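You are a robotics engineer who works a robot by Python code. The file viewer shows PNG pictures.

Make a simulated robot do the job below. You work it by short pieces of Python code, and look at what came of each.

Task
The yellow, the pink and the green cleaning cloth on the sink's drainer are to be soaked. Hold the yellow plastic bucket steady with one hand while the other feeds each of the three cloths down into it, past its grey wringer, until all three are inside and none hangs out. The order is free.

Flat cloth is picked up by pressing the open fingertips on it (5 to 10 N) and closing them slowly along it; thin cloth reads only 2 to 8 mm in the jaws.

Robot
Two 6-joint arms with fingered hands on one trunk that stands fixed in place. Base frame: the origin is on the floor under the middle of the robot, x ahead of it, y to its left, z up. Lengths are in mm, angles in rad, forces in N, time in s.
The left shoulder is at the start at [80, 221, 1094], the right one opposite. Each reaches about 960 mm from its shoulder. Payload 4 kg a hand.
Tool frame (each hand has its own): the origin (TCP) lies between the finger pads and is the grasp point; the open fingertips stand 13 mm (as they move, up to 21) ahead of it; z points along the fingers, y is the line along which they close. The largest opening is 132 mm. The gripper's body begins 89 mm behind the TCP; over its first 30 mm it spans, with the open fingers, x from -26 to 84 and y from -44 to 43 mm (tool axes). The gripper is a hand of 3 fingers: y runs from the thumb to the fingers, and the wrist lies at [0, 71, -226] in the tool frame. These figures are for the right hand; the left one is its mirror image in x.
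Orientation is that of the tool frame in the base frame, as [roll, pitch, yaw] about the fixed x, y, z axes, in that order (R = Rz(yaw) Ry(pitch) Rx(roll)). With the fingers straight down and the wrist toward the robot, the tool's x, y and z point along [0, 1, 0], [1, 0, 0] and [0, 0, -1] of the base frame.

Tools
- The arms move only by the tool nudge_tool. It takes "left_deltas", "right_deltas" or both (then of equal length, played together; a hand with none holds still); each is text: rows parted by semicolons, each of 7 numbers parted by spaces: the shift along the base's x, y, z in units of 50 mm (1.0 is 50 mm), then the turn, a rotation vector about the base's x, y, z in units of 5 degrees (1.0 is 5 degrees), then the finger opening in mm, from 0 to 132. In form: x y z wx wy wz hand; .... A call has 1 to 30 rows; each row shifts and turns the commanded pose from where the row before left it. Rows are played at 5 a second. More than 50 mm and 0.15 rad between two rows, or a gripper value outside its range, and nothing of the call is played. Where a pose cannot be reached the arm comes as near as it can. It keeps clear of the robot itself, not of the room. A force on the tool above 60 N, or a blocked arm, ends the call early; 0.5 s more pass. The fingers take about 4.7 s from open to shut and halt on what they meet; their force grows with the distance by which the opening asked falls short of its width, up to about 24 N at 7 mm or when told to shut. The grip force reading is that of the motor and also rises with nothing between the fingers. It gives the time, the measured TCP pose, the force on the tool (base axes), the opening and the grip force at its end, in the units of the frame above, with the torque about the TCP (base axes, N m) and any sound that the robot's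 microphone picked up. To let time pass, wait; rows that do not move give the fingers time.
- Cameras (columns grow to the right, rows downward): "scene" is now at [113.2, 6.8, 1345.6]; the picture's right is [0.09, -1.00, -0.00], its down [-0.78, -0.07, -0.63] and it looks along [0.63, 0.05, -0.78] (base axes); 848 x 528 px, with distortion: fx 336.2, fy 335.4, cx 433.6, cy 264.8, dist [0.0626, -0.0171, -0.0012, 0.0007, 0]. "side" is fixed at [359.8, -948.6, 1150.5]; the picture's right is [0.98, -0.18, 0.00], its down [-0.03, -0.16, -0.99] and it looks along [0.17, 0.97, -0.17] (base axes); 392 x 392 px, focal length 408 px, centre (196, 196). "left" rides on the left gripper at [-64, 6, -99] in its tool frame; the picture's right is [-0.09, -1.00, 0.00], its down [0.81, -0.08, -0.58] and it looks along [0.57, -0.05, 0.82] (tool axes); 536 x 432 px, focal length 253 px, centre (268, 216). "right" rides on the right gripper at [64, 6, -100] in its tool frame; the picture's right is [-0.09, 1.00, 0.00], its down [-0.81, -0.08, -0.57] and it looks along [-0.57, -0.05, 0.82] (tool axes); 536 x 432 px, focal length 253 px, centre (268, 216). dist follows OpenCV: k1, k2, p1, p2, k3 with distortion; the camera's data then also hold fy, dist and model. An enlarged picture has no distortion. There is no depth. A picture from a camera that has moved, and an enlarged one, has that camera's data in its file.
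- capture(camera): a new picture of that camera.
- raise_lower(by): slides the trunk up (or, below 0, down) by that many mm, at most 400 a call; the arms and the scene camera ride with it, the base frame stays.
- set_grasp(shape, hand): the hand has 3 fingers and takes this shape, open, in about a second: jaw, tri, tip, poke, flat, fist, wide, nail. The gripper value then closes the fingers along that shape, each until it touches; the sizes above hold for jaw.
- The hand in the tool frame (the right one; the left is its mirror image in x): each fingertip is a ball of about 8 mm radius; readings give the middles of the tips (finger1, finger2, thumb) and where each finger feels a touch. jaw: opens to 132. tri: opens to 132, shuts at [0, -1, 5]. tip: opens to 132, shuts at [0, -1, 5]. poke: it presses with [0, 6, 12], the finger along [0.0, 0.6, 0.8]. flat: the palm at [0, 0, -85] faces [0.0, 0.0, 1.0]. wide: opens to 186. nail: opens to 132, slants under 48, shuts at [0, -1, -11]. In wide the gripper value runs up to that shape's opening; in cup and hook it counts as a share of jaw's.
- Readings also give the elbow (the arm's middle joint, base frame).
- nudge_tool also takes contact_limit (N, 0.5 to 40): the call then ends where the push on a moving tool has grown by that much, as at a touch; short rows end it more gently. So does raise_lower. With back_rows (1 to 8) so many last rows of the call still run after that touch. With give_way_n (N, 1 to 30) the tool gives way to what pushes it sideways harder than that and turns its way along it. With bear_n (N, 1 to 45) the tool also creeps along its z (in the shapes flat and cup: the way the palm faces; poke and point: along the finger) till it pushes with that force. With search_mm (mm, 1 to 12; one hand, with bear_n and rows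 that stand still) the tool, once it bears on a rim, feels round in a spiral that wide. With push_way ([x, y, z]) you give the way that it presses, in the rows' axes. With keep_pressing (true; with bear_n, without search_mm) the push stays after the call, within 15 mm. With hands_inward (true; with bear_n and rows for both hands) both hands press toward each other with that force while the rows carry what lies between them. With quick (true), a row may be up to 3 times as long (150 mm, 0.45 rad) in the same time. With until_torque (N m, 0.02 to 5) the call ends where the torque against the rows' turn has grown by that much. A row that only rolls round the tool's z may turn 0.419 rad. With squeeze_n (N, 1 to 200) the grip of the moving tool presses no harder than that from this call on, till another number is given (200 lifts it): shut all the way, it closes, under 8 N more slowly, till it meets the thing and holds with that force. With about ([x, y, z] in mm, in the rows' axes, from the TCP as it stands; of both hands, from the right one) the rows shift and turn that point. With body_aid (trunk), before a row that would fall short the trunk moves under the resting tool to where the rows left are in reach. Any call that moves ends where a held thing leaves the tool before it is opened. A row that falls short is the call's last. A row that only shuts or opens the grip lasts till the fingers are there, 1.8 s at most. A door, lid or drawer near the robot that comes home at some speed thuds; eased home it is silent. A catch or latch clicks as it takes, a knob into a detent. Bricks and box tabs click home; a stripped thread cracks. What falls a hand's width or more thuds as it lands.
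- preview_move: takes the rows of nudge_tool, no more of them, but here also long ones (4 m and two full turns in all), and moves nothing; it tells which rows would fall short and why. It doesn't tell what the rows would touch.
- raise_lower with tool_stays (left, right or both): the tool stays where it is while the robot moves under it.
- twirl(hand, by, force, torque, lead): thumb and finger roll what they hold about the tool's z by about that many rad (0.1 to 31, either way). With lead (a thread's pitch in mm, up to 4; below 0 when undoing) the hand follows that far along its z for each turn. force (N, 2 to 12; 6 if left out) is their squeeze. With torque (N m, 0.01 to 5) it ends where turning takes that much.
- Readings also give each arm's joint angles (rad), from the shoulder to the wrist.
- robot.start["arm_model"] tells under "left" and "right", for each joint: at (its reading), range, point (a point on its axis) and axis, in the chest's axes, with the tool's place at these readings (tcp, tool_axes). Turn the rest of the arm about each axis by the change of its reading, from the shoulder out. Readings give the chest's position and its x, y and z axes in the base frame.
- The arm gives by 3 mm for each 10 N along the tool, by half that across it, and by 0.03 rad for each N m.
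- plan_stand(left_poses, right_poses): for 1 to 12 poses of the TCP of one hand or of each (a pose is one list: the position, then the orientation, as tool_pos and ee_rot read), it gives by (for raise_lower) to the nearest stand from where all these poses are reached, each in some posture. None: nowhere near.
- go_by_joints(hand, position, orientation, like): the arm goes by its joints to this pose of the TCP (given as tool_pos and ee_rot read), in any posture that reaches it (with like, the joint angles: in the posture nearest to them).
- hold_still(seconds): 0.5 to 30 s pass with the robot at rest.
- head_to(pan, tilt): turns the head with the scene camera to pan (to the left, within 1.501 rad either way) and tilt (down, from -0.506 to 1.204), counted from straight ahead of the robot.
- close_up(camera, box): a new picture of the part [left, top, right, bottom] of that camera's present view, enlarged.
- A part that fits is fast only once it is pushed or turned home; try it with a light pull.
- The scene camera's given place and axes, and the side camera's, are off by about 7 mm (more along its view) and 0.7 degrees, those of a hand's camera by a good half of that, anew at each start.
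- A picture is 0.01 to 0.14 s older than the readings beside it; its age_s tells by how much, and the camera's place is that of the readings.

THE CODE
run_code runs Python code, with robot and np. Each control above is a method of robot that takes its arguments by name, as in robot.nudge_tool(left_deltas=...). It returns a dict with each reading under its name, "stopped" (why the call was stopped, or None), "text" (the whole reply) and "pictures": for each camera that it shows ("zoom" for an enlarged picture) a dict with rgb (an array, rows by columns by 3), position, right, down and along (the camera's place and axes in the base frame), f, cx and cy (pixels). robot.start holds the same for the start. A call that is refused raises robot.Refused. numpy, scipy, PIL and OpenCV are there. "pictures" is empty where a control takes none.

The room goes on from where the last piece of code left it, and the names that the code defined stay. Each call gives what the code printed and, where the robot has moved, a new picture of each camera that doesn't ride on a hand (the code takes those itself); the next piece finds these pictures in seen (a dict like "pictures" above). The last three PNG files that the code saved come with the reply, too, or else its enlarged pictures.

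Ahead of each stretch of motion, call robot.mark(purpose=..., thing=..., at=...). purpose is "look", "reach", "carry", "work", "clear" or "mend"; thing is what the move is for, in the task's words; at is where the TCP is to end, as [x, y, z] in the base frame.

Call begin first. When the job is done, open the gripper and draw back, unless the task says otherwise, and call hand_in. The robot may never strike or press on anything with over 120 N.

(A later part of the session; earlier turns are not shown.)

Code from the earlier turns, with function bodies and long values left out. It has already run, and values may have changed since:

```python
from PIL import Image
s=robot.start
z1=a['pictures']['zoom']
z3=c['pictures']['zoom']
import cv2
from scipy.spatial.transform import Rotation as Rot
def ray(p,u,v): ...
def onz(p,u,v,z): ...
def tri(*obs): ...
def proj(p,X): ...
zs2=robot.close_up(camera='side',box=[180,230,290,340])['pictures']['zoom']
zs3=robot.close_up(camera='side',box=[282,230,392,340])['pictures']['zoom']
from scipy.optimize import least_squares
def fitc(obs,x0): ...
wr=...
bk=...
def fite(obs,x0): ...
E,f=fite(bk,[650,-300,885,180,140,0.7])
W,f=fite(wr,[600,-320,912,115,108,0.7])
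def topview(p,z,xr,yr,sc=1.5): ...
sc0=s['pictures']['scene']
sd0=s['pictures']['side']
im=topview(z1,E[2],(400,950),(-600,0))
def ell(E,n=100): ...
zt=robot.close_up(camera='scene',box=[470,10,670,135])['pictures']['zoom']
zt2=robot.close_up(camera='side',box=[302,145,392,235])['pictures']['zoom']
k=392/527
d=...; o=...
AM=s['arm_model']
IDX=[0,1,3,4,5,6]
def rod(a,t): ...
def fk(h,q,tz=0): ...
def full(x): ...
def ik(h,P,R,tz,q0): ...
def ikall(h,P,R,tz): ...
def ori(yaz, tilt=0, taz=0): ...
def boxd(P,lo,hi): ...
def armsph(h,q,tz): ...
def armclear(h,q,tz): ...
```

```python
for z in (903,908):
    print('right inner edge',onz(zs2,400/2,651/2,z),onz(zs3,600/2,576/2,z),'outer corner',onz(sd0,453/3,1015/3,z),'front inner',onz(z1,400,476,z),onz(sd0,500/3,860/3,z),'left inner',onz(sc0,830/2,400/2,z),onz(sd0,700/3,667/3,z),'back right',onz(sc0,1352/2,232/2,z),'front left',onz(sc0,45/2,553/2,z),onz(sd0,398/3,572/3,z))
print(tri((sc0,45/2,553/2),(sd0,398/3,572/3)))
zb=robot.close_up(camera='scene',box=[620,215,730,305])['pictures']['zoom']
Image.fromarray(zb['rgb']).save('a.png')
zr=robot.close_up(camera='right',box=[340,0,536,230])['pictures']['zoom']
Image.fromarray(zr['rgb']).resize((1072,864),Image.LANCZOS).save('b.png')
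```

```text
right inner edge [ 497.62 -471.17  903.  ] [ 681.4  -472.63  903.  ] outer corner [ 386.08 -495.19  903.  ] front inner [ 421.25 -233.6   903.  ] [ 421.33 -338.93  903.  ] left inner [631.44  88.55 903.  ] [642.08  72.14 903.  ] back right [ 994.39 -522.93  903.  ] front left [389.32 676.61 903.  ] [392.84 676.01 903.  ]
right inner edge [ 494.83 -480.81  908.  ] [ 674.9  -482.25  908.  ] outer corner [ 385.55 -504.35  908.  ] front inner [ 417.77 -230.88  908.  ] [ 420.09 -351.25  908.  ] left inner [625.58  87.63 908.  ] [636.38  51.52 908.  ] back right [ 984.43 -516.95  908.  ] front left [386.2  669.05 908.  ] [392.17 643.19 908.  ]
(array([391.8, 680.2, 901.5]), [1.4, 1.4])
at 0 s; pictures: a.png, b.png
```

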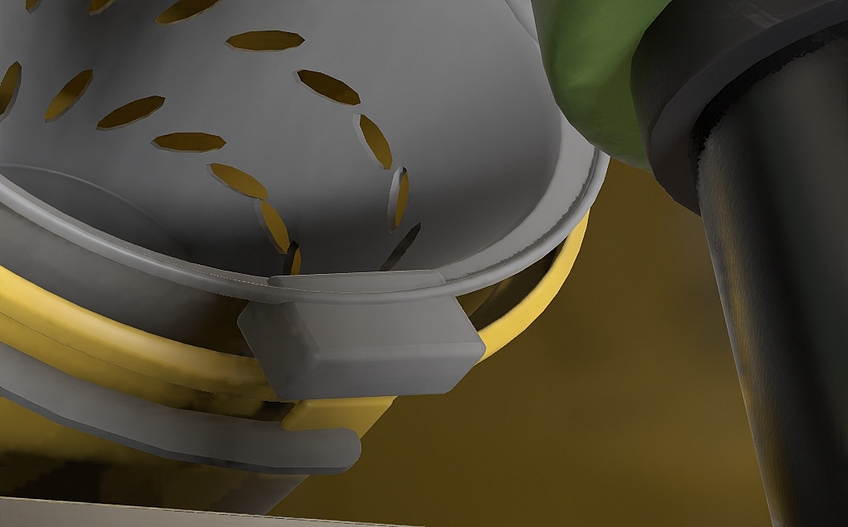

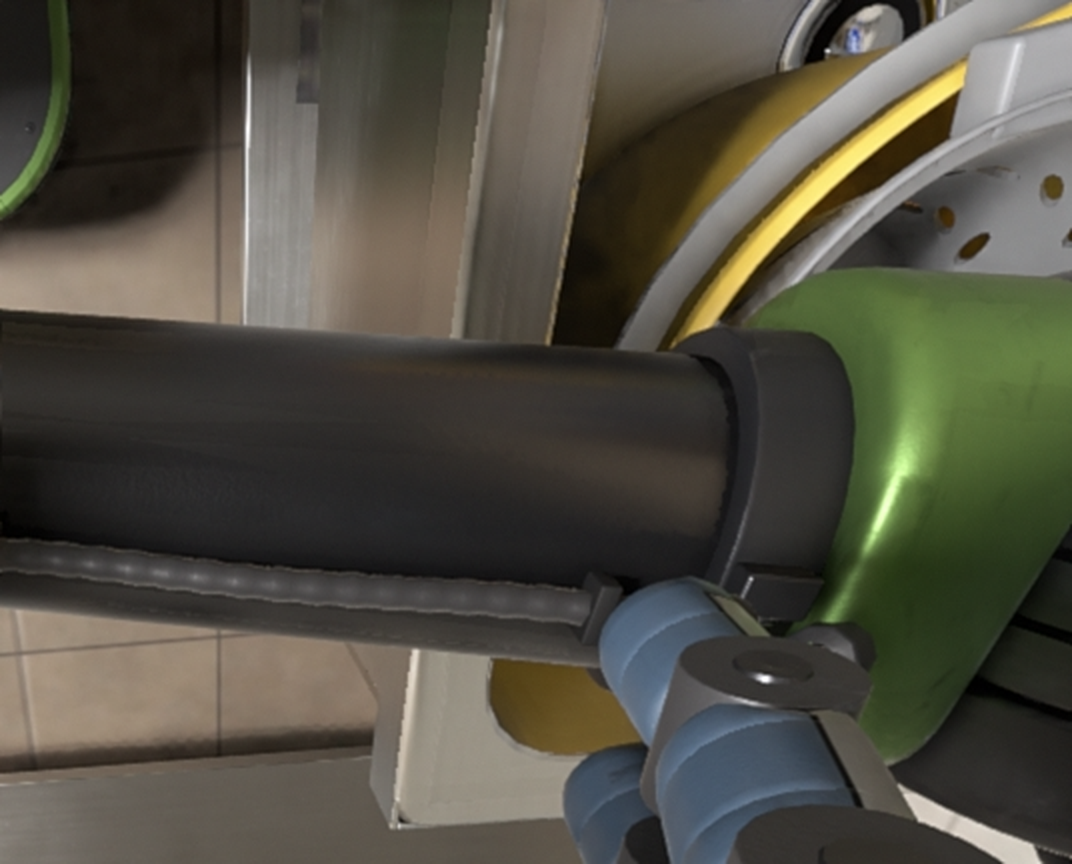

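```python
def handsph(h,P,R,w):
    m=1 if h=='right' else -1;L=[]
    def chain(pts,r):
        pts=np.array(pts,float)
        for a,b in zip(pts[:-1],pts[1:]):
            for t in np.linspace(0,1,4): L.append(np.r_[a+(b-a)*t,r])
    k=w/132
    for x,sg in((12,1),(-12,1),(0,-1)):
        chain([(x,sg*(8+w/2),5),(x,sg*(20+52*k),-17),(x,sg*(34+26*k),-45),(x,sg*30,-92)],11)
    L.append([0,0,-120,44]);L.append([m*64,6,-104,22]);L.append([m*45,6,-120,22]);L.append([0,15,-155,38])
    L=np.array(L,float);L[:,:3]=L[:,:3]@R.T+P;return L
RIM=ell([660,-310,886,182,135,0.05],200);WR=ell([598,-321,909,109,109,0],150)
SP=np.array([[x,y,z] for y in(-102,-282) for x,z in [(838,992),(838,1005),(843,1018),(855,1026),(875,1029),(900,1030),(925,1020),(947,1010),(947,1050),(947,1080),(920,1080)]],float)
def cl_(S,Q,r): return (np.linalg.norm(S[:,None,:3]-Q[None,:,:3],axis=2)-S[:,3:4]-r).min()
def envclear(h,P,R,w):
    S=handsph(h,np.array(P,float),R,w);return np.round([cl_(S,RIM,5),cl_(S,WR,4),cl_(S,SP,12)])
for tz in (160,200):
  for P in ([768,-292,860],):
    for yaz in (165,180):
      for tilt,taz in ((25,-45),(35,-45),(40,-60),(45,-45)):
        R=ori(yaz,tilt,taz);q,e=ik('left',np.array(P,float),R,tz,[-0.6,1,0,0.6,-0.5,-0.6,-2.5])
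        print(tz,P,yaz,tilt,taz,q,round(e,1),envclear('left',P,R,4),envclear('left',P,R,50))
for tz in (160,200):
  for yaz in (227,47):
    for tilt,taz in ((0,0),(20,0),(20,47),(30,-20),(30,10)):
      for q in ikall('right',[528,-398,882],ori(yaz,tilt,taz),tz): print('R',tz,yaz,tilt,taz,q,np.round(armclear('right',q,tz)))
```

```text
160 [768, -292, 860] 165 25 -45 [-0.66  1.16  0.    0.21 -0.69 -0.34 -2.12] 12.8 [26.  2. 55.] [26. -2. 55.]
160 [768, -292, 860] 165 35 -45 [-0.66  1.04  0.    0.39 -0.86 -0.27 -1.93] 0.0 [11. -3. 70.] [11. -5. 65.]
160 [768, -292, 860] 165 40 -60 [-0.6   1.    0.    0.43 -0.28 -0.17 -2.35] 0.0 [-3.  7. 71.] [-3.  5. 66.]
160 [768, -292, 860] 165 45 -45 [-0.65  0.89  0.    0.58 -1.31 -0.2  -1.44] 0.0 [-6. -6. 80.] [-6. -6. 71.]
160 [768, -292, 860] 180 25 -45 [-0.68  1.17  0.    0.21 -0.87 -0.49 -1.75] 18.1 [23.  1. 55.] [22. -5. 55.]
160 [768, -292, 860] 180 35 -45 [-0.68  1.13  0.    0.21 -1.15 -0.41 -1.42] 1.7 [ 5. -4. 72.] [ 5. -7. 68.]
160 [768, -292, 860] 180 40 -60 [-0.62  1.04  0.    0.38 -0.7  -0.32 -1.74] 0.0 [-11.   5.  73.] [-11.   1.  71.]
160 [768, -292, 860] 180 45 -45 [-0.67  0.92  0.    0.54 -1.24 -0.39 -1.3 ] 0.0 [-13.  -7.  82.] [-13.  -7.  75.]
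200 [768, -292, 860] 165 25 -45 [-0.66  1.11  0.    0.21 -0.86 -0.28 -1.95] 24.3 [26.  2. 55.] [26. -2. 55.]
200 [768, -292, 860] 165 35 -45 [-0.65  1.07  0.    0.21 -1.51 -0.2  -1.25] 11.0 [11. -3. 70.] [11. -5. 65.]
200 [768, -292, 860] 165 40 -60 [-0.6   1.05  0.    0.21 -1.87 -0.06 -0.76] 10.2 [-3.  7. 71.] [-3.  5. 66.]
200 [768, -292, 860] 165 45 -45 [-0.65  1.01  0.    0.21 -2.35 -0.27 -0.38] 4.4 [-6. -6. 80.] [-6. -6. 71.]
200 [768, -292, 860] 180 25 -45 [-0.68  1.11  0.    0.21 -0.98 -0.44 -1.62] 29.1 [23.  1. 55.] [22. -5. 55.]
200 [768, -292, 860] 180 35 -45 [-0.67  1.07  0.    0.21 -1.32 -0.37 -1.23] 14.8 [ 5. -4. 72.] [ 5. -7. 68.]
200 [768, -292, 860] 180 40 -60 [-0.63  1.07  0.    0.21 -1.17 -0.23 -1.25] 11.3 [-11.   5.  73.] [-11.   1.  71.]
200 [768, -292, 860] 180 45 -45 [-0.67  1.03  0.    0.21 -1.82 -0.37 -0.68] 6.3 [-13.  -7.  82.] [-13.  -7.  75.]
R 160 227 0 0 [ 0.52  0.37  0.    1.89  0.74 -1.96  2.2 ] [ 33. 374.]
R 160 227 0 0 [ 0.52  0.37  0.    1.89 -2.4   1.96 -0.94] [ 33. 374.]
R 160 227 20 0 [ 0.61  0.19  0.    2.06  0.89 -1.71  2.  ] [ 68. 437.]
R 160 227 20 0 [ 0.62  0.19  0.    2.06 -2.25  1.71 -1.14] [ 68. 437.]
R 160 227 20 47 [ 0.68  0.3   0.    1.88  1.09 -1.81  2.14] [ 51. 429.]
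R 160 227 20 47 [ 0.68  0.3   0.    1.88 -2.05  1.81 -1.01] [ 51. 429.]
R 160 227 30 -20 [ 0.57  0.06  0.    2.18  0.79 -1.55  1.84] [ 78. 464.]
R 160 227 30 -20 [ 0.57  0.06  0.    2.17 -2.35  1.55 -1.3 ] [ 78. 464.]
R 160 227 30 10 [ 0.7   0.12  0.    2.05  1.08 -1.61  1.89] [ 73. 475.]
R 160 227 30 10 [ 0.7   0.12  0.    2.05 -2.06  1.61 -1.26] [ 73. 476.]
R 200 227 0 0 [ 0.52  0.32  0.    1.84  0.72 -1.88  2.12] [ 55. 373.]
R 200 227 0 0 [ 0.52  0.32  0.    1.84 -2.43  1.88 -1.02] [ 55. 373.]
R 200 227 20 0 [ 0.61  0.13  0.    2.    0.89 -1.64  1.91] [ 84. 435.]
R 200 227 20 0 [ 0.62  0.13  0.    2.   -2.26  1.64 -1.23] [ 84. 436.]
R 200 227 20 47 [ 0.68  0.25  0.    1.81  1.07 -1.76  2.04] [ 68. 428.]
R 200 227 20 47 [ 0.68  0.25  0.    1.81 -2.07  1.76 -1.1 ] [ 68. 428.]
R 200 227 30 -20 [ 0.57  0.01  0.    2.11  0.8  -1.46  1.75] [ 78. 463.]
R 200 227 30 -20 [ 0.58  0.01  0.    2.11 -2.34  1.46 -1.39] [ 78. 463.]
R 200 227 30 10 [ 0.7   0.07  0.    1.98  1.08 -1.55  1.78] [ 73. 474.]
R 200 227 30 10 [ 0.7   0.07  0.    1.98 -2.06  1.55 -1.36] [ 73. 474.]
R 200 47 30 -20 [ 0.22  0.15  0.    2.03 -0.72 -1.96 -1.22] [ 60. 398.]
R 200 47 30 -20 [0.22 0.15 0.   2.03 2.43 1.96 1.92] [ 60. 398.]
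at 0 s; pictures: none, as the robot has not moved
```

```python
TZ=150
print('cabinet',onz(sc0,155,350,100),onz(sc0,105,425,100))
for uv in [(555,298),(520,335),(580,250)]:
    p=onz(zb,*uv,882);d=p[:2]-[598,-321];print('rim outer',p,np.linalg.norm(d),np.degrees(np.arctan2(d[1],d[0]))%360)
for uv in [(560,245),(500,282),(600,185)]:
    p=onz(zb,*uv,909);d=p[:2]-[598,-321];print('wr outer',p,np.linalg.norm(d),np.degrees(np.arctan2(d[1],d[0]))%360)
for uv in [(250,480),(400,535)]:
    p=onz(zs2,uv[0]/2,uv[1]/2,889);d=p[:2]-[598,-321];print('rim top side',p,np.linalg.norm(d),np.degrees(np.arctan2(d[1],d[0]))%360)
def bez(Q,t):
    Q=[np.array(q,float) for q in Q]
    while len(Q)>1: Q=[a+(b-a)*t for a,b in zip(Q[:-1],Q[1:])]
    return Q[0]
def sinkclear(S): return (boxd(S[:,:3],[388,-510,600],[1000,685,903])-S[:,3]).min()
Yc=np.array([664.5,141]);Yo=np.array([465,376.]);u=(Yo-Yc)/np.linalg.norm(Yo-Yc);Yg=Yc+u*68;print(Yg,np.degrees(np.arctan2(u[1],u[0])))
qL0=np.array(s['left_joint angles']);qR0=np.array(s['right_joint angles'])
qL1,e=ik('left',np.r_[Yg,950],ori(220),TZ,[0,.4,0,2,-.5,-1.8,-2.6]);print(qL1,e)
QL=[qL0,[1.25,-0.45,0,2.3,-0.5,-1.7,-1.5],[1.45,0.5,0,2.4,-0.4,-1.8,-2.7],[0.7,0.6,0,2.0,-0.4,-1.85,-2.7],qL1]
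for t in np.linspace(0,1,16):
    q=bez(QL,t);p,R,pts,_=fk('left',q,TZ);print(round(t,2),p.round(),R[:,2],q,round(sinkclear(handsph('left',p,R,132-60*min(1,2*t)))),round(sinkclear(armsph('left',q,TZ))))
RH=ori(227,16,35);PH=np.array([598-108*0.682,-321-108*0.731,886])
qR1,e=ik('right',PH-RH[:,2]*85,RH,TZ,[0.6,0.2,0,2,-2.2,1.7,-1.1]);print(qR1,e)
for t in np.linspace(0,1,11):
    q=bez([qR0,qR1],t);p,R,pts,_=fk('right',q,TZ);print(round(t,2),p.round(),R[:,2],pts[5].round(),pts[3].round(),round(sinkclear(handsph('right',p,R,100))),np.round(armclear('right',q,TZ)))
```

```text
cabinet [ 601.35 1123.45  100.  ] [ 335.36 1123.61  100.  ]
rim outer [ 521.35 -412.27  882.  ] 119.18569136750624 229.97815593277758
rim outer [ 506.11 -396.65  882.  ] 119.02623963643397 219.46432248203524
rim outer [ 541.29 -427.09  882.  ] 120.29278097992066 241.87482841542385
wr outer [ 517.81 -396.87  909.  ] 110.39427369048698 223.41568336783914
wr outer [ 502.25 -374.71  909.  ] 109.78749473244874 209.2865749704823
wr outer [ 542.66 -417.57  909.  ] 111.30606926146753 240.18318017217945
rim top side [ 494.71 -360.98  889.  ] 110.75290083248979 201.1592863989761
rim top side [ 519.48 -393.93  889.  ] 107.16357370850922 222.88454280523356
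[620.49 192.84] 130.32913165916273
[-0.15  0.57  0.    1.84 -0.53 -1.86 -2.59] 1.5692275058360318e-13
0.0 [282. 428. 699.] [ 0.34  0.34 -0.88] [ 0.58 -0.41  0.    2.19 -0.49 -1.89 -0.59] 23 62
0.07 [263. 452. 709.] [ 0.34  0.29 -0.89] [ 0.74 -0.39  0.    2.22 -0.49 -1.85 -0.84] 47 83
0.13 [254. 482. 729.] [ 0.37  0.24 -0.9 ] [ 0.88 -0.34  0.    2.25 -0.48 -1.82 -1.09] 59 100
0.2 [250. 517. 757.] [ 0.38  0.21 -0.9 ] [ 0.99 -0.26  0.    2.26 -0.48 -1.8  -1.34] 67 118
0.27 [248. 552. 791.] [ 0.38  0.19 -0.91] [ 1.06 -0.16  0.    2.27 -0.47 -1.79 -1.58] 74 139
0.33 [249. 585. 827.] [ 0.36  0.18 -0.92] [ 1.11 -0.04  0.    2.27 -0.46 -1.78 -1.81] 78 160
0.4 [258. 613. 864.] [ 0.33  0.16 -0.93] [ 1.11  0.07  0.    2.26 -0.45 -1.79 -2.01] 76 170
0.47 [277. 632. 900.] [ 0.3   0.15 -0.94] [ 1.08  0.18  0.    2.24 -0.44 -1.79 -2.18] 64 164
0.53 [309. 641. 931.] [ 0.26  0.14 -0.95] [ 1.02  0.28  0.    2.21 -0.44 -1.8  -2.33] 45 145
0.6 [353. 636. 957.] [ 0.23  0.13 -0.96] [ 0.93  0.37  0.    2.17 -0.43 -1.81 -2.45] 40 120
0.67 [409. 614. 975.] [ 0.2   0.1  -0.97] [ 0.81  0.45  0.    2.12 -0.44 -1.82 -2.53] 50 90
0.73 [471. 571. 985.] [ 0.17  0.07 -0.98] [ 0.66  0.5   0.    2.06 -0.44 -1.83 -2.59] 60 59
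0.8 [532. 505. 987.] [ 0.14  0.04 -0.99] [ 0.48  0.54  0.    2.   -0.45 -1.84 -2.62] 63 35
0.87 [583. 416. 980.] [ 0.09  0.01 -1.  ] [ 0.28  0.56  0.    1.94 -0.47 -1.85 -2.63] 57 22
0.93 [615. 309. 967.] [ 0.04 -0.01 -1.  ] [ 0.07  0.57  0.    1.89 -0.5  -1.85 -2.61] 46 17
1.0 [620. 193. 950.] [-0.  0. -1.] [-0.15  0.57  0.    1.84 -0.53 -1.86 -2.59] 31 13
[ 0.71  0.43  0.    2.05 -2.03  1.98 -0.8 ] 2.7135363292950443e-13
0.0 [ 228. -250. 1365.] [ 0. -0. -1.] [ 298. -250. 1591.] [ 452. -270. 1283.] 457 [289. 212.]
0.1 [ 253. -218. 1350.] [-0.06  0.17 -0.98] [ 337. -270. 1564.] [ 450. -292. 1240.] 431 [252. 223.]
0.2 [ 289. -193. 1335.] [-0.08  0.33 -0.94] [ 370. -294. 1533.] [ 443. -312. 1197.] 405 [214. 233.]
0.3 [ 334. -180. 1319.] [-0.03  0.46 -0.89] [ 398. -321. 1497.] [ 430. -330. 1155.] 379 [178. 214.]
0.4 [ 385. -181. 1296.] [ 0.05  0.54 -0.84] [ 420. -349. 1458.] [ 411. -346. 1114.] 350 [145. 193.]
0.5 [ 436. -196. 1264.] [ 0.14  0.57 -0.81] [ 435. -379. 1414.] [ 388. -357. 1074.] 315 [106. 187.]
0.6 [ 481. -226. 1222.] [ 0.24  0.55 -0.8 ] [ 443. -408. 1368.] [ 360. -365. 1037.] 271 [ 69. 200.]
0.7 [ 515. -267. 1169.] [ 0.31  0.48 -0.82] [ 444. -436. 1319.] [ 329. -367. 1002.] 219 [ 43. 229.]
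0.8 [ 532. -315. 1107.] [ 0.34  0.38 -0.86] [ 439. -461. 1269.] [ 296. -365.  970.] 159 [ 38. 271.]
0.9 [ 529. -366. 1039.] [ 0.31  0.27 -0.91] [ 426. -482. 1217.] [ 261. -357.  943.] 96 [ 51. 320.]
1.0 [ 505. -413.  968.] [ 0.23  0.16 -0.96] [ 408. -499. 1166.] [ 226. -344.  919.] 33 [ 65. 367.]
at 0 s; pictures: none, as the robot has not moved
```

```python
TZ=185
Pg=np.array([680.5,385.5])+68*(np.array([490,628])-[680.5,385.5])/np.linalg.norm(np.array([490,628])-[680.5,385.5])
Gg=np.array([715,374.5])+68*(np.array([912,141])-[715,374.5])/np.linalg.norm(np.array([912,141])-[715,374.5])
for n,g,ya in (('Y',Yg,220),('Y',Yg,210),('P',Pg,222),('G',Gg,220)):
    for z in (912,960):
        q,e=ik('left',np.r_[g,z],ori(ya),TZ,[0,.4,0,2,-.5,-1.8,-2.6]);print(n,g,z,q,round(e,1),round(sinkclear(armsph('left',q,TZ))))
for P in ([770,-290,885],[768,-280,875]):
  for yaz in (165,175,185):
    for tilt,taz in ((30,-42),(36,-45),(42,-45)):
        R=ori(yaz,tilt,taz);q,e=ik('left',np.array(P,float),R,TZ,[-0.6,1,0,0.6,-0.5,-0.6,-2.5])
        print(P,yaz,tilt,taz,q,round(e,1),envclear('left',P,R,4),envclear('left',P,R,50))
def show(r):
    global cur
    cur=r
    print('stopped',r['stopped'],'t',r['t'],'chest',r['chest position'])
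    for h in ('left','right'):
        print(h,r[h+'_tool_pos'],r[h+'_ee_rot'],'F',r[h+'_wrist_force'],'w',r[h+'_width'],'g',r[h+'_gripper_force'],'q',r[h+'_joint angles'])
    for k,v in r.items():
        if k not in s and k!='pictures': print(k,v)
robot.mark(purpose='reach',thing='yellow plastic bucket and yellow cleaning cloth',at=[620,193,912])
show(robot.raise_lower(by=185))
```

```text
Y [620.49 192.84] 912 [-0.15  0.45  0.    1.78 -0.51 -1.71 -2.5 ] 0.0 28
Y [620.49 192.84] 960 [-0.15  0.52  0.    1.82 -0.52 -1.81 -2.56] 0.0 37
Y [620.49 192.84] 912 [-0.13  0.43  0.    1.81 -0.4  -1.65 -2.64] 0.0 30
Y [620.49 192.84] 960 [-0.13  0.51  0.    1.85 -0.41 -1.76 -2.69] 0.0 36
P [638.49 438.97] 912 [ 0.33  0.55  0.    1.61 -0.26 -1.51 -2.81] 0.0 33
P [638.49 438.97] 960 [ 0.33  0.61  0.    1.66 -0.26 -1.61 -2.83] 0.0 50
G [758.85 322.53] 912 [ 0.09  0.8   0.    1.15 -0.39 -1.37 -2.57] 0.0 80
G [758.85 322.53] 960 [ 0.09  0.85  0.    1.21 -0.38 -1.46 -2.61] 0.0 97
[770, -290, 885] 165 30 -42 [-0.66  1.14  0.    0.21 -0.93 -0.28 -1.89] 4.7 [43.  4. 50.] [26. -3. 44.]
[770, -290, 885] 165 36 -45 [-0.65  1.02  0.    0.42 -0.87 -0.26 -1.92] 0.0 [34.  4. 55.] [27. -1. 46.]
[770, -290, 885] 165 42 -45 [-0.65  0.92  0.    0.55 -1.09 -0.22 -1.68] 0.0 [24.  1. 59.] [24. -4. 50.]
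[770, -290, 885] 175 30 -42 [-0.68  1.15  0.    0.21 -1.02 -0.4  -1.66] 7.9 [41.  3. 51.] [23. -5. 45.]
[770, -290, 885] 175 36 -45 [-0.67  1.07  0.    0.33 -1.06 -0.36 -1.58] 0.0 [29.  2. 56.] [24. -5. 48.]
[770, -290, 885] 175 42 -45 [-0.66  0.95  0.    0.51 -1.14 -0.34 -1.48] 0.0 [19.  1. 60.] [19. -5. 51.]
[770, -290, 885] 185 30 -42 [-0.69  1.15  0.    0.21 -1.03 -0.52 -1.51] 12.1 [38.  4. 53.] [21. -5. 47.]
[770, -290, 885] 185 36 -45 [-0.68  1.13  0.    0.21 -1.16 -0.46 -1.33] 2.5 [26.  3. 58.] [21. -6. 51.]
[770, -290, 885] 185 42 -45 [-0.68  0.99  0.    0.45 -1.15 -0.45 -1.33] 0.0 [14.  1. 62.] [14. -7. 55.]
[768, -280, 875] 165 30 -42 [-0.65  1.13  0.    0.21 -0.94 -0.27 -1.88] 1.2 [35.  5. 59.] [24.  0. 53.]
[768, -280, 875] 165 36 -45 [-0.64  0.96  0.    0.5  -0.78 -0.27 -2.01] 0.0 [25.  4. 64.] [25. -0. 56.]
[768, -280, 875] 165 42 -45 [-0.64  0.88  0.    0.6  -1.03 -0.21 -1.74] 0.0 [16.  3. 69.] [16.  1. 60.]
[768, -280, 875] 175 30 -42 [-0.67  1.13  0.    0.21 -1.03 -0.39 -1.66] 4.2 [30.  4. 60.] [21. -1. 55.]
[768, -280, 875] 175 36 -45 [-0.66  0.99  0.    0.45 -0.95 -0.38 -1.7 ] 0.0 [20.  2. 66.] [20. -3. 58.]
[768, -280, 875] 175 42 -45 [-0.65  0.9   0.    0.57 -1.1  -0.34 -1.53] 0.0 [10.  1. 70.] [10. -4. 62.]
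[768, -280, 875] 185 30 -42 [-0.68  1.14  0.    0.21 -1.04 -0.51 -1.5 ] 8.4 [27.  4. 63.] [18. -3. 58.]
[768, -280, 875] 185 36 -45 [-0.67  1.06  0.    0.33 -1.06 -0.47 -1.44] 0.0 [15.  3. 69.] [15. -3. 62.]
[768, -280, 875] 185 42 -45 [-0.67  0.94  0.    0.52 -1.11 -0.45 -1.38] 0.0 [ 4. -0. 74.] [ 4. -6. 66.]
stopped None t 2.7 chest [2.8, 1.3, 1277.9]
left [281.6, 426.9, 734.0] [2.778, -0.351, 1.637] F [0.5, -0.4, -1.4] w 131.8 g 0.0 q [0.579, -0.407, 0.0, 2.192, -0.487, -1.888, -0.585]
right [230.2, -249.3, 1399.1] [-3.141, -0.001, 1.571] F [0.3, -0.3, -0.5] w 132.0 g 0.0 q [0.134, 1.571, 0.0, 2.147, 0.089, 1.871, -0.075]
at 3 s; pictures: scene, side
```

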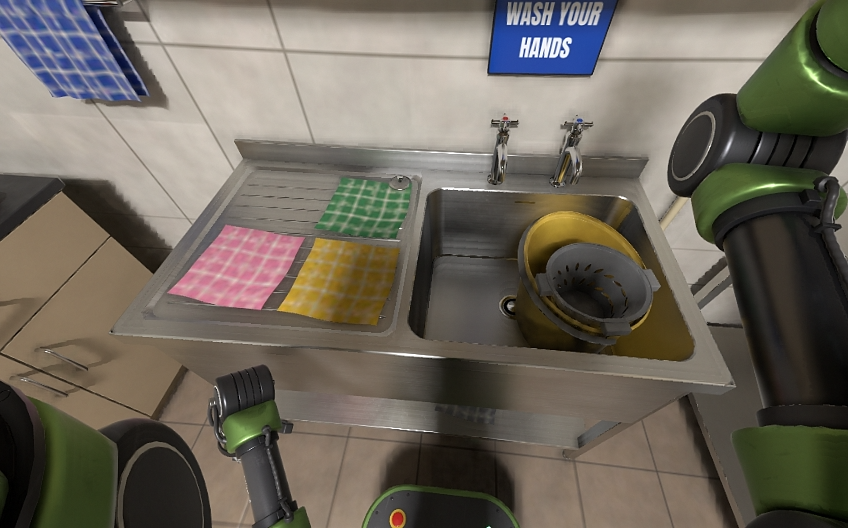

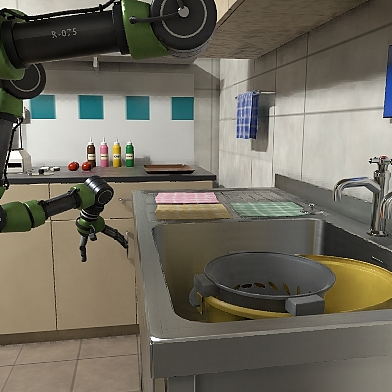

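```python
z4=robot.close_up(camera='scene',box=[490,195,720,375])['pictures']['zoom']
Image.fromarray(z4['rgb']).save('a.png')
im=topview(z4,888,(400,950),(-600,0))
P=ell(E); cv2.polylines(im,[np.stack([(0-P[:,1])*1.5,(950-P[:,0])*1.5],1).astype(np.int32)],True,(0,0,255),1)
Image.fromarray(im).save('b.png')
def pose(h): return np.array(cur[h+'_tool_pos'],float),Rot.from_euler('xyz',cur[h+'_ee_rot']).as_matrix()
def rows(h,poses):
    p,R=pose(h);out=[];mx=[0,0]
    for P,Rn,w in poses:
        d=np.array(P)-p;rv=Rot.from_matrix(Rn@R.T).as_rotvec()
        mx=[max(mx[0],np.linalg.norm(d)),max(mx[1],np.linalg.norm(rv))]
        out.append(' '.join('%.4f'%x for x in np.r_[d/50,np.degrees(rv)/5])+' %.1f'%w);p,R=np.array(P),Rn
    print(h,len(out),'rows, max step',np.round(mx,3))
    return '; '.join(out)
def ease(n,a=0.2):
    t=(np.arange(n)+0.5)/n;v=np.minimum(1,np.minimum(t,1-t)/a+0.1);return np.cumsum(v)/v.sum()
def resample(f,n,rw=320):
    ts=np.linspace(0,1,150);ps=[f(t) for t in ts]
    d=[0]+[max(np.linalg.norm(b[0]-a[0]),rw*Rot.from_matrix(b[1]@a[1].T).magnitude())+1e-6 for a,b in zip(ps[:-1],ps[1:])]
    c=np.cumsum(d);return np.interp(ease(n),c/c[-1],ts)
def jpath(h,Q,n,w0,w1):
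    f=lambda t: fk(h,bez(Q,t),TZ)[:2]
    return [(*f(t),w0+(w1-w0)*min(1,(i+1)/(0.6*n))) for i,t in enumerate(resample(f,n))]
RY=ori(216)
qL1,e=ik('left',np.r_[Yg,935],RY,TZ,[0,.4,0,2,-.5,-1.8,-2.6])
QL=[cur['left_joint angles'],[1.1,-0.45,0,2.3,-0.5,-1.7,-1.5],[1.25,0.4,0,2.4,-0.4,-1.8,-2.6],[0.55,0.55,0,2.0,-0.4,-1.8,-2.65],qL1]
RH=ori(227,18,35)
qR1,e=ik('right',PH-RH[:,2]*75,RH,TZ,[0.6,0.2,0,2,-2.2,1.7,-1.1]);print(qR1,e)
pl=jpath('left',QL,24,132,72);pr=jpath('right',[cur['right_joint angles'],[0.5,0.9,0,2.0,-1.1,1.7,-0.5],qR1],24,132,68)
for (P,R,w),(P2,R2,w2) in zip(pl,pr): print(P.round(),round(sinkclear(handsph('left',P,R,w))),P2.round())
print(min(sinkclear(armsph('left',bez(QL,t),TZ)) for t in np.linspace(0,1,30)))
L=rows('left',pl);Rr=rows('right',pr)
print(robot.preview_move(left_deltas=L,right_deltas=Rr)['text'])
```

```text
[ 0.72  0.33  0.    2.02 -2.04  1.9  -0.92] 2.0066878270287744e-13
[277. 432. 735.] 30 [ 229. -247. 1398.]
[272. 440. 740.] 38 [ 232. -240. 1396.]
[269. 455. 751.] 42 [ 237. -230. 1393.]
[270. 478. 771.] 43 [ 246. -217. 1390.]
[275. 505. 797.] 42 [ 261. -203. 1387.]
[282. 531. 825.] 39 [ 280. -191. 1383.]
[292. 553. 853.] 35 [ 302. -181. 1378.]
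[305. 572. 880.] 27 [ 328. -175. 1372.]
[323. 585. 905.] 16 [ 356. -172. 1363.]
[347. 592. 929.] 17 [ 387. -174. 1351.]
[376. 592. 950.] 28 [ 418. -181. 1335.]
[412. 583. 967.] 43 [ 450. -192. 1314.]
[452. 563. 979.] 55 [ 480. -209. 1289.]
[490. 535. 986.] 62 [ 506. -229. 1259.]
[524. 501. 988.] 64 [ 527. -253. 1225.]
[553. 463. 987.] 63 [ 542. -278. 1190.]
[577. 423. 983.] 60 [ 551. -303. 1152.]
[596. 379. 976.] 54 [ 554. -328. 1114.]
[609. 334. 968.] 47 [ 550. -352. 1075.]
[618. 288. 958.] 38 [ 541. -374. 1036.]
[622. 250. 949.] 29 [ 530. -391. 1004.]
[622. 221. 942.] 23 [ 518. -403.  980.]
[621. 202. 937.] 18 [ 510. -410.  965.]
[620. 193. 935.] 16 [ 505. -413.  957.]
31.07152819355524
left 24 rows, max step [47.7   0.15]
right 24 rows, max step [45.94  0.14]
every row is in reach
left fingertips at the last pose, as now bent (base frame): [[553.0, 160.0, 931.0], [567.0, 141.0, 931.0], [681.0, 238.0, 932.0]]
right fingertips at the last pose, as now bent (base frame): [[466.0, -473.0, 932.0], [449.0, -457.0, 931.0], [553.0, -361.0, 977.0]]
at 3 s; pictures: scene, side, a.png, b.png
```

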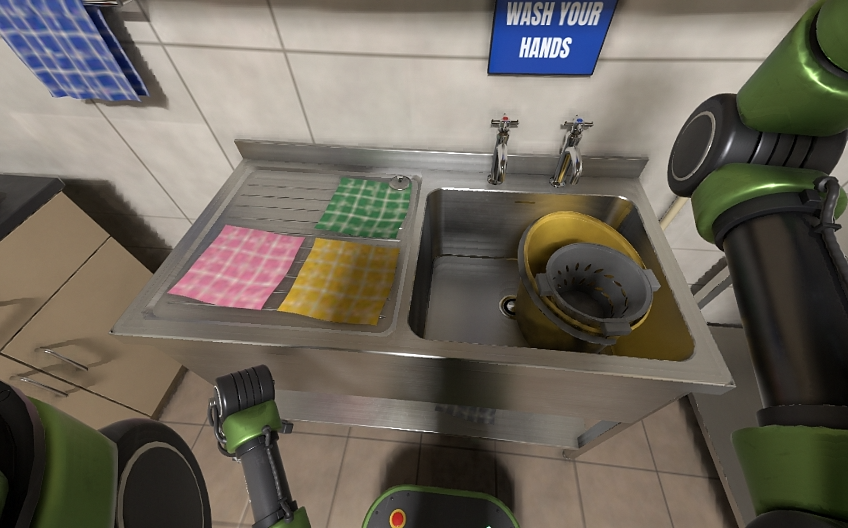

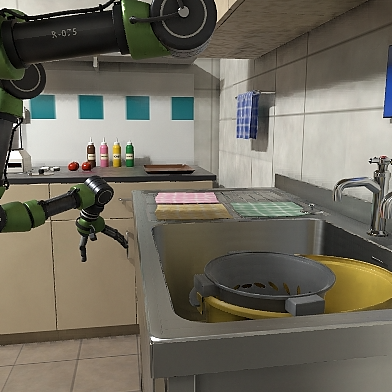

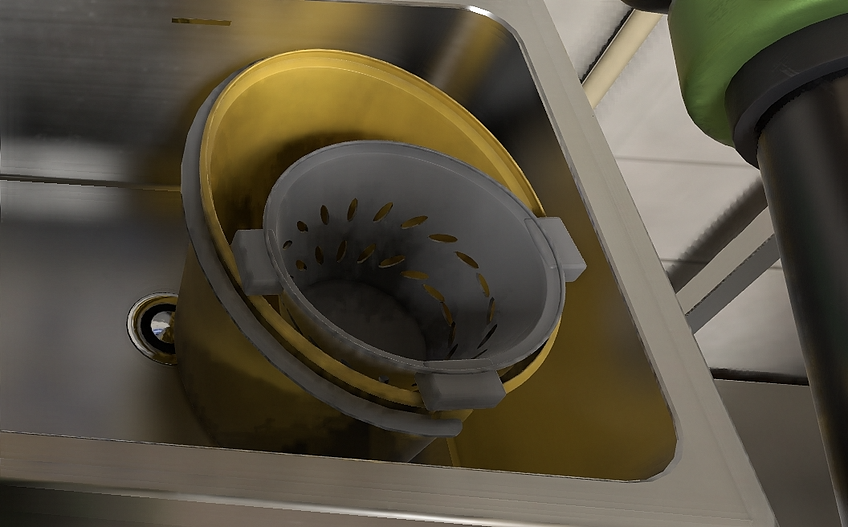

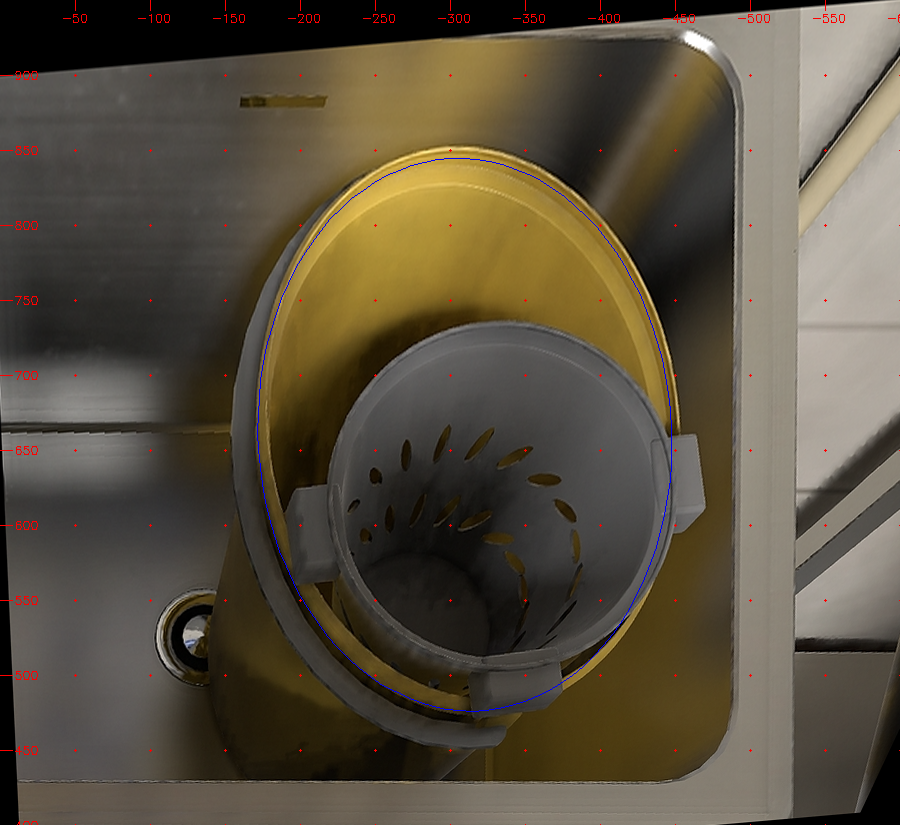

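```python
QL=[cur['left_joint angles'],[1.17,-0.45,0,2.3,-0.5,-1.7,-1.5],[1.36,0.38,0,2.45,-0.4,-1.8,-2.6],[0.6,0.55,0,2.02,-0.4,-1.8,-2.65],qL1]
pl=jpath('left',QL,26,132,72);pr=jpath('right',[cur['right_joint angles'],[0.5,0.9,0,2.0,-1.1,1.7,-0.5],qR1],26,132,68)
c=min(sinkclear(handsph('left',P,R,w)) for P,R,w in pl[:18]);print(c)
assert c>26
L=rows('left',pl);Rr=rows('right',pr)
robot.mark(purpose='reach',thing='yellow plastic bucket (right hand) and yellow cleaning cloth (left hand)',at=[620,193,935])
show(robot.nudge_tool(left_deltas=L,right_deltas=Rr))
print(cur['text'])
def hands(name='c.png'):
    global hl,hr
    hl=robot.capture(camera='left')['pictures']['left'];hr=robot.capture(camera='right')['pictures']['right']
    Image.fromarray(cv2.resize(np.hstack([hl['rgb'],hr['rgb']]),None,fx=1.5,fy=1.5,interpolation=cv2.INTER_CUBIC)).save(name)
hands()
```

```text
31.253720591698652
left 26 rows, max step [44.65  0.14]
right 26 rows, max step [42.42  0.13]
stopped None t 9.2 chest [2.6, -0.7, 1279.8]
left [618.6, 194.3, 936.9] [3.141, -0.001, -0.945] F [0.5, -0.4, 0.5] w 71.4 g 0.1 q [-0.14, 0.471, 0.0, 1.834, -0.469, -1.74, -2.592]
right [503.7, -412.2, 958.7] [-2.832, -0.063, -0.764] F [-0.6, -0.1, -0.7] w 67.9 g 0.1 q [0.724, 0.326, 0.0, 2.033, -2.033, 1.906, -0.916]
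left joints allow a turn about the tool's z of [0.524, -0.524]
right joints allow a turn about the tool's z of [1.222, -0.175]
t: 9.2
left_tool_pos: [618.6, 194.3, 936.9]
left_ee_rot: [3.141, -0.001, -0.945]
left_wrist_force: [0.5, -0.4, 0.5]
left_moment: [0.0, 0.01, -0.01]
left_width: 71.4
left_gripper_force: 0.1
left_shape: jaw
left_fingertips: [[-11.4, 44.4, 5.2], [12.1, 44.4, 5.1], [0.2, -44.7, 4.5]]
left_joint angles: [-0.14, 0.471, 0.0, 1.834, -0.469, -1.74, -2.592]
left_elbow: [279.1, 190.7, 963.0]
right_tool_pos: [503.7, -412.2, 958.7]
right_ee_rot: [-2.832, -0.063, -0.764]
right_wrist_force: [-0.6, -0.1, -0.7]
right_moment: [0.02, -0.01, -0.02]
right_width: 67.9
right_gripper_force: 0.1
right_shape: jaw
right_fingertips: [[12.1, 42.2, 5.1], [-12.3, 41.5, 5.1], [0.4, -43.1, 4.2]]
right_joint angles: [0.724, 0.326, 0.0, 2.033, -2.033, 1.906, -0.916]
right_elbow: [196.4, -323.7, 936.4]
left joints allow a turn about the tool's z of: [0.524, -0.524]
right joints allow a turn about the tool's z of: [1.222, -0.175]
trunk travel left (down, up): [-532.0, 308.0]
chest position: [2.6, -0.7, 1279.8]
chest axes: [[1.0, 0.0, -0.0025], [0.0, 1.0, 0.0008], [0.0025, -0.0008, 1.0]]
head pan, tilt: [0.086, 0.89]
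at 9 s; pictures: scene, side, c.png
```

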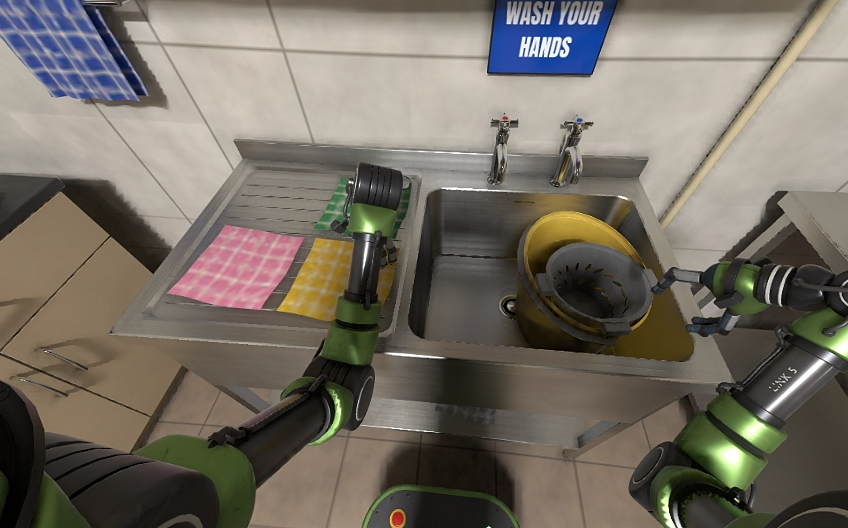

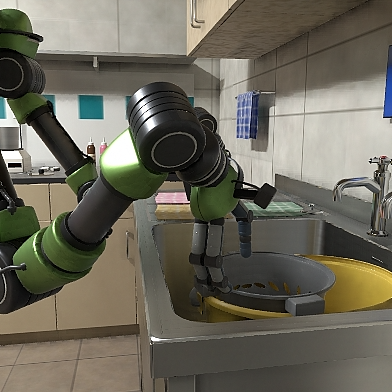

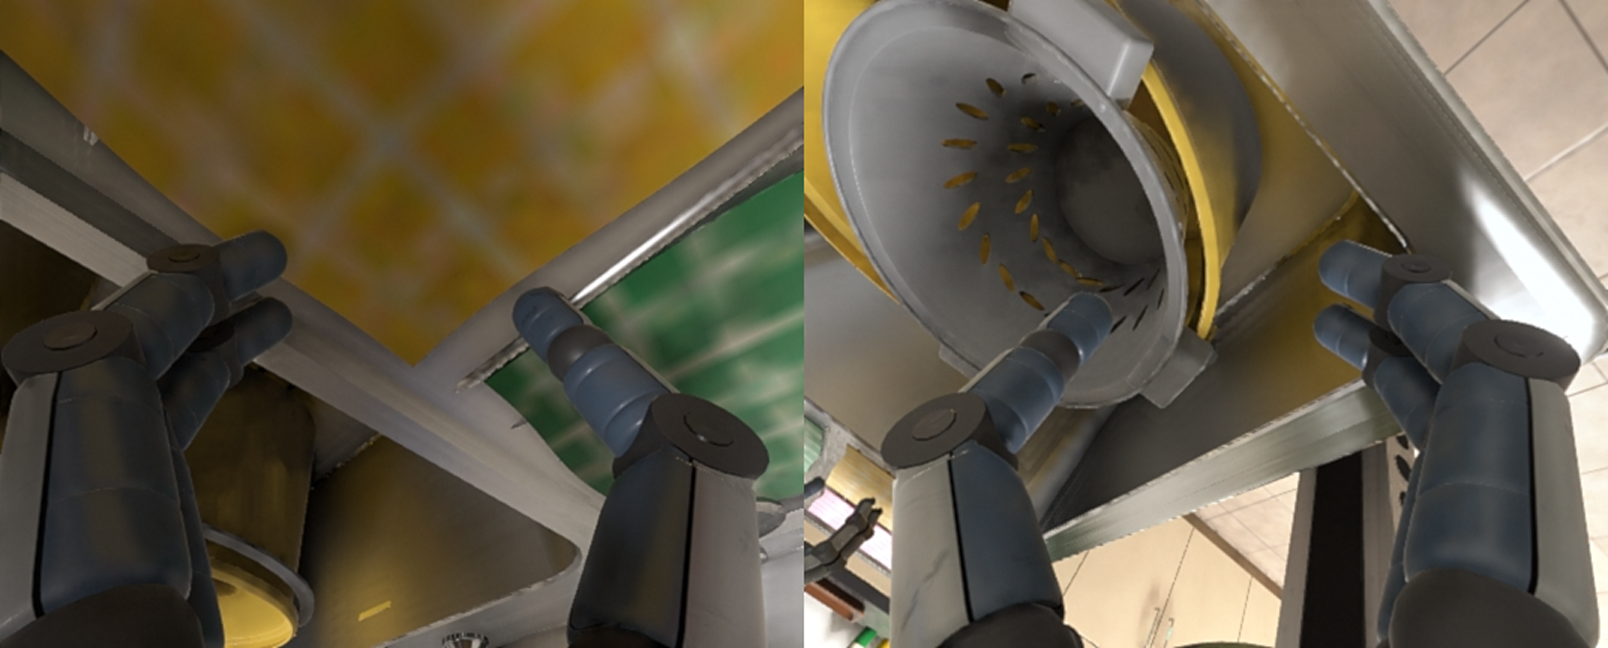

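```python
def R_(u,v): return (hr,(u-804)/1.5,v/1.5)
for uv in [(1200,170),(1215,230),(1220,280)]:
    p=onz(*R_(*uv),884);d=p[:2]-[598,-321];print('rim outer',p,np.linalg.norm(d).round(1),round(np.degrees(np.arctan2(d[1],d[0]))%360))
wo=[R_(*uv) for uv in [(1160,180),(1183,250),(1185,310),(1100,408),(1000,378),(900,290),(835,170),(825,90),(860,20),(1060,55)]]
print(fitc(wo+wr[:12]+[(z4,*q) for q in [(264,215),(290,165),(360,141),(450,157),(520,203),(565,290),(540,348),(400,365),(330,328),(280,270)]],[600,-300,900,110]))
print('cloth corner',onz(hl,412/1.5,366/1.5,899),tri((hl,412/1.5,366/1.5),(z3,730,245)))
def intool(h,p,u,v,x):
    P,R=pose(h);o,d=ray(p,u,v);o=R.T@(o-P);d=R.T@d;return o+d*(x-o[0])/d[0]
print('thumb knuckle',intool('right',*R_(932,424),10),'finger knuckle',intool('right',*R_(1518,343),22),'distal',intool('right',*R_(1416,266),21))
print('sink front',onz(*R_(1300,125),902),onz(*R_(1400,235),902),'sink right',onz(*R_(1200,455),902),onz(*R_(1340,388),902))
P,R=pose('right')
for q in [(12,42,5),(-12,42,5),(12,70,-35),(-12,70,-35),(0,-43,4)]: print(PH+R@np.array(q))
```

```text
rim outer [ 540.75 -414.31  884.  ] 109.5 238
rim outer [ 517.37 -399.28  884.  ] 112.4 224
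rim outer [ 497.61 -381.79  884.  ] 117.4 211
(array([ 595.48, -320.03,  913.01,  108.38]), array([ -5.18,  -2.44,  -0.38,   6.1 ,  -3.75, -12.43, -14.25, -14.52, -15.8 , -11.43,   3.48,   4.24,   5.69,   7.49,   9.65,   8.96,   0.55,
         1.71,   0.31,   1.58,   2.04,   2.27,   2.9 ,   5.85,   6.69,   6.83,   4.73,   3.21,   1.53,  -0.94,  -2.49,  -2.18]))
cloth corner [659.74 154.98 899.  ] (array([670.3, 145.2, 890.6]), [5.3, 5.3])
thumb knuckle [ 10.   -52.81 -48.36] finger knuckle [ 22.    53.66 -50.  ] distal [ 21.    51.08 -19.83]
sink front [ 522.35 -458.68  902.  ] [ 467.98 -460.04  902.  ] sink right [ 422.32 -288.93  902.  ] [ 420.88 -397.    902.  ]
[ 507.17 -436.78  869.23]
[ 489.87 -420.21  867.72]
[ 478.94 -463.55  898.74]
[ 461.65 -446.98  897.23]
[ 553.1  -369.09  895.27]
at 9 s; pictures: none, as the robot has not moved
```

```python
w4=[(z4,*q) for q in [(264,215),(290,165),(360,141),(450,157),(520,203),(565,290),(540,348),(400,365),(330,328),(280,270)]]
def fitz(obs,z):
    r=least_squares(lambda q:[np.linalg.norm(onz(p,u,v,z)[:2]-q[:2])-q[2] for p,u,v in obs],[600,-320,110]);return r.x,np.abs(r.fun).max().round(1)
for z in (912,906,900,894): print(z,fitz(wo,z),fitz(w4,z),fitz(wr[:12],z),fitz(wr[12:],z))
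def overlay(p,name,hs=('left','right'),extra=[],k=1):
    im=cv2.resize(p['rgb'],None,fx=k,fy=k,interpolation=cv2.INTER_CUBIC)
    for h in hs:
        P,R=pose(h)
        for uv in proj(p,np.array(cur[h+'_fingertips'])@R.T+P): cv2.circle(im,tuple((uv*k).round().astype(int).tolist()),3,(255,0,0),-1)
    for X in extra:
        uv=proj(p,np.array(X,float))[0];cv2.circle(im,tuple((uv*k).round().astype(int).tolist()),2,(0,255,255),-1)
    Image.fromarray(im).save(name)
za=robot.close_up(camera='scene',box=[630,245,760,350])['pictures']['zoom'];overlay(za,'a.png',('right',))
zc=robot.close_up(camera='side',box=[175,205,275,305])['pictures']['zoom'];overlay(zc,'b.png',('right',),k=2)
print(za['f'],zc['f'])
overlay(hr,'c.png',('right',),k=2)
```

```text
912 (array([ 586.44, -317.17,  101.91]), np.float64(4.0)) (array([ 600.52, -322.16,  111.18]), np.float64(2.1)) (array([ 600.22, -321.82,  112.82]), np.float64(2.6)) (array([ 596.29, -320.98,  110.52]), np.float64(4.1))
906 (array([ 589.22, -310.34,  106.21]), np.float64(4.1)) (array([ 605.24, -325.35,  112.26]), np.float64(2.1)) (array([ 606.95, -326.37,  114.38]), np.float64(2.7)) (array([ 602.24, -305.19,  113.31]), np.float64(4.2))
900 (array([ 591.99, -303.52,  110.5 ]), np.float64(4.3)) (array([ 609.97, -328.54,  113.34]), np.float64(2.2)) (array([ 613.69, -330.92,  115.94]), np.float64(2.7)) (array([ 608.19, -289.4 ,  116.09]), np.float64(4.4))
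894 (array([ 594.77, -296.7 ,  114.8 ]), np.float64(4.5)) (array([ 614.69, -331.73,  114.42]), np.float64(2.2)) (array([ 620.43, -335.46,  117.5 ]), np.float64(2.8)) (array([ 614.14, -273.61,  118.87]), np.float64(4.5))
1718.5 1598.3
at 9 s; pictures: a.png, b.png, c.png
```

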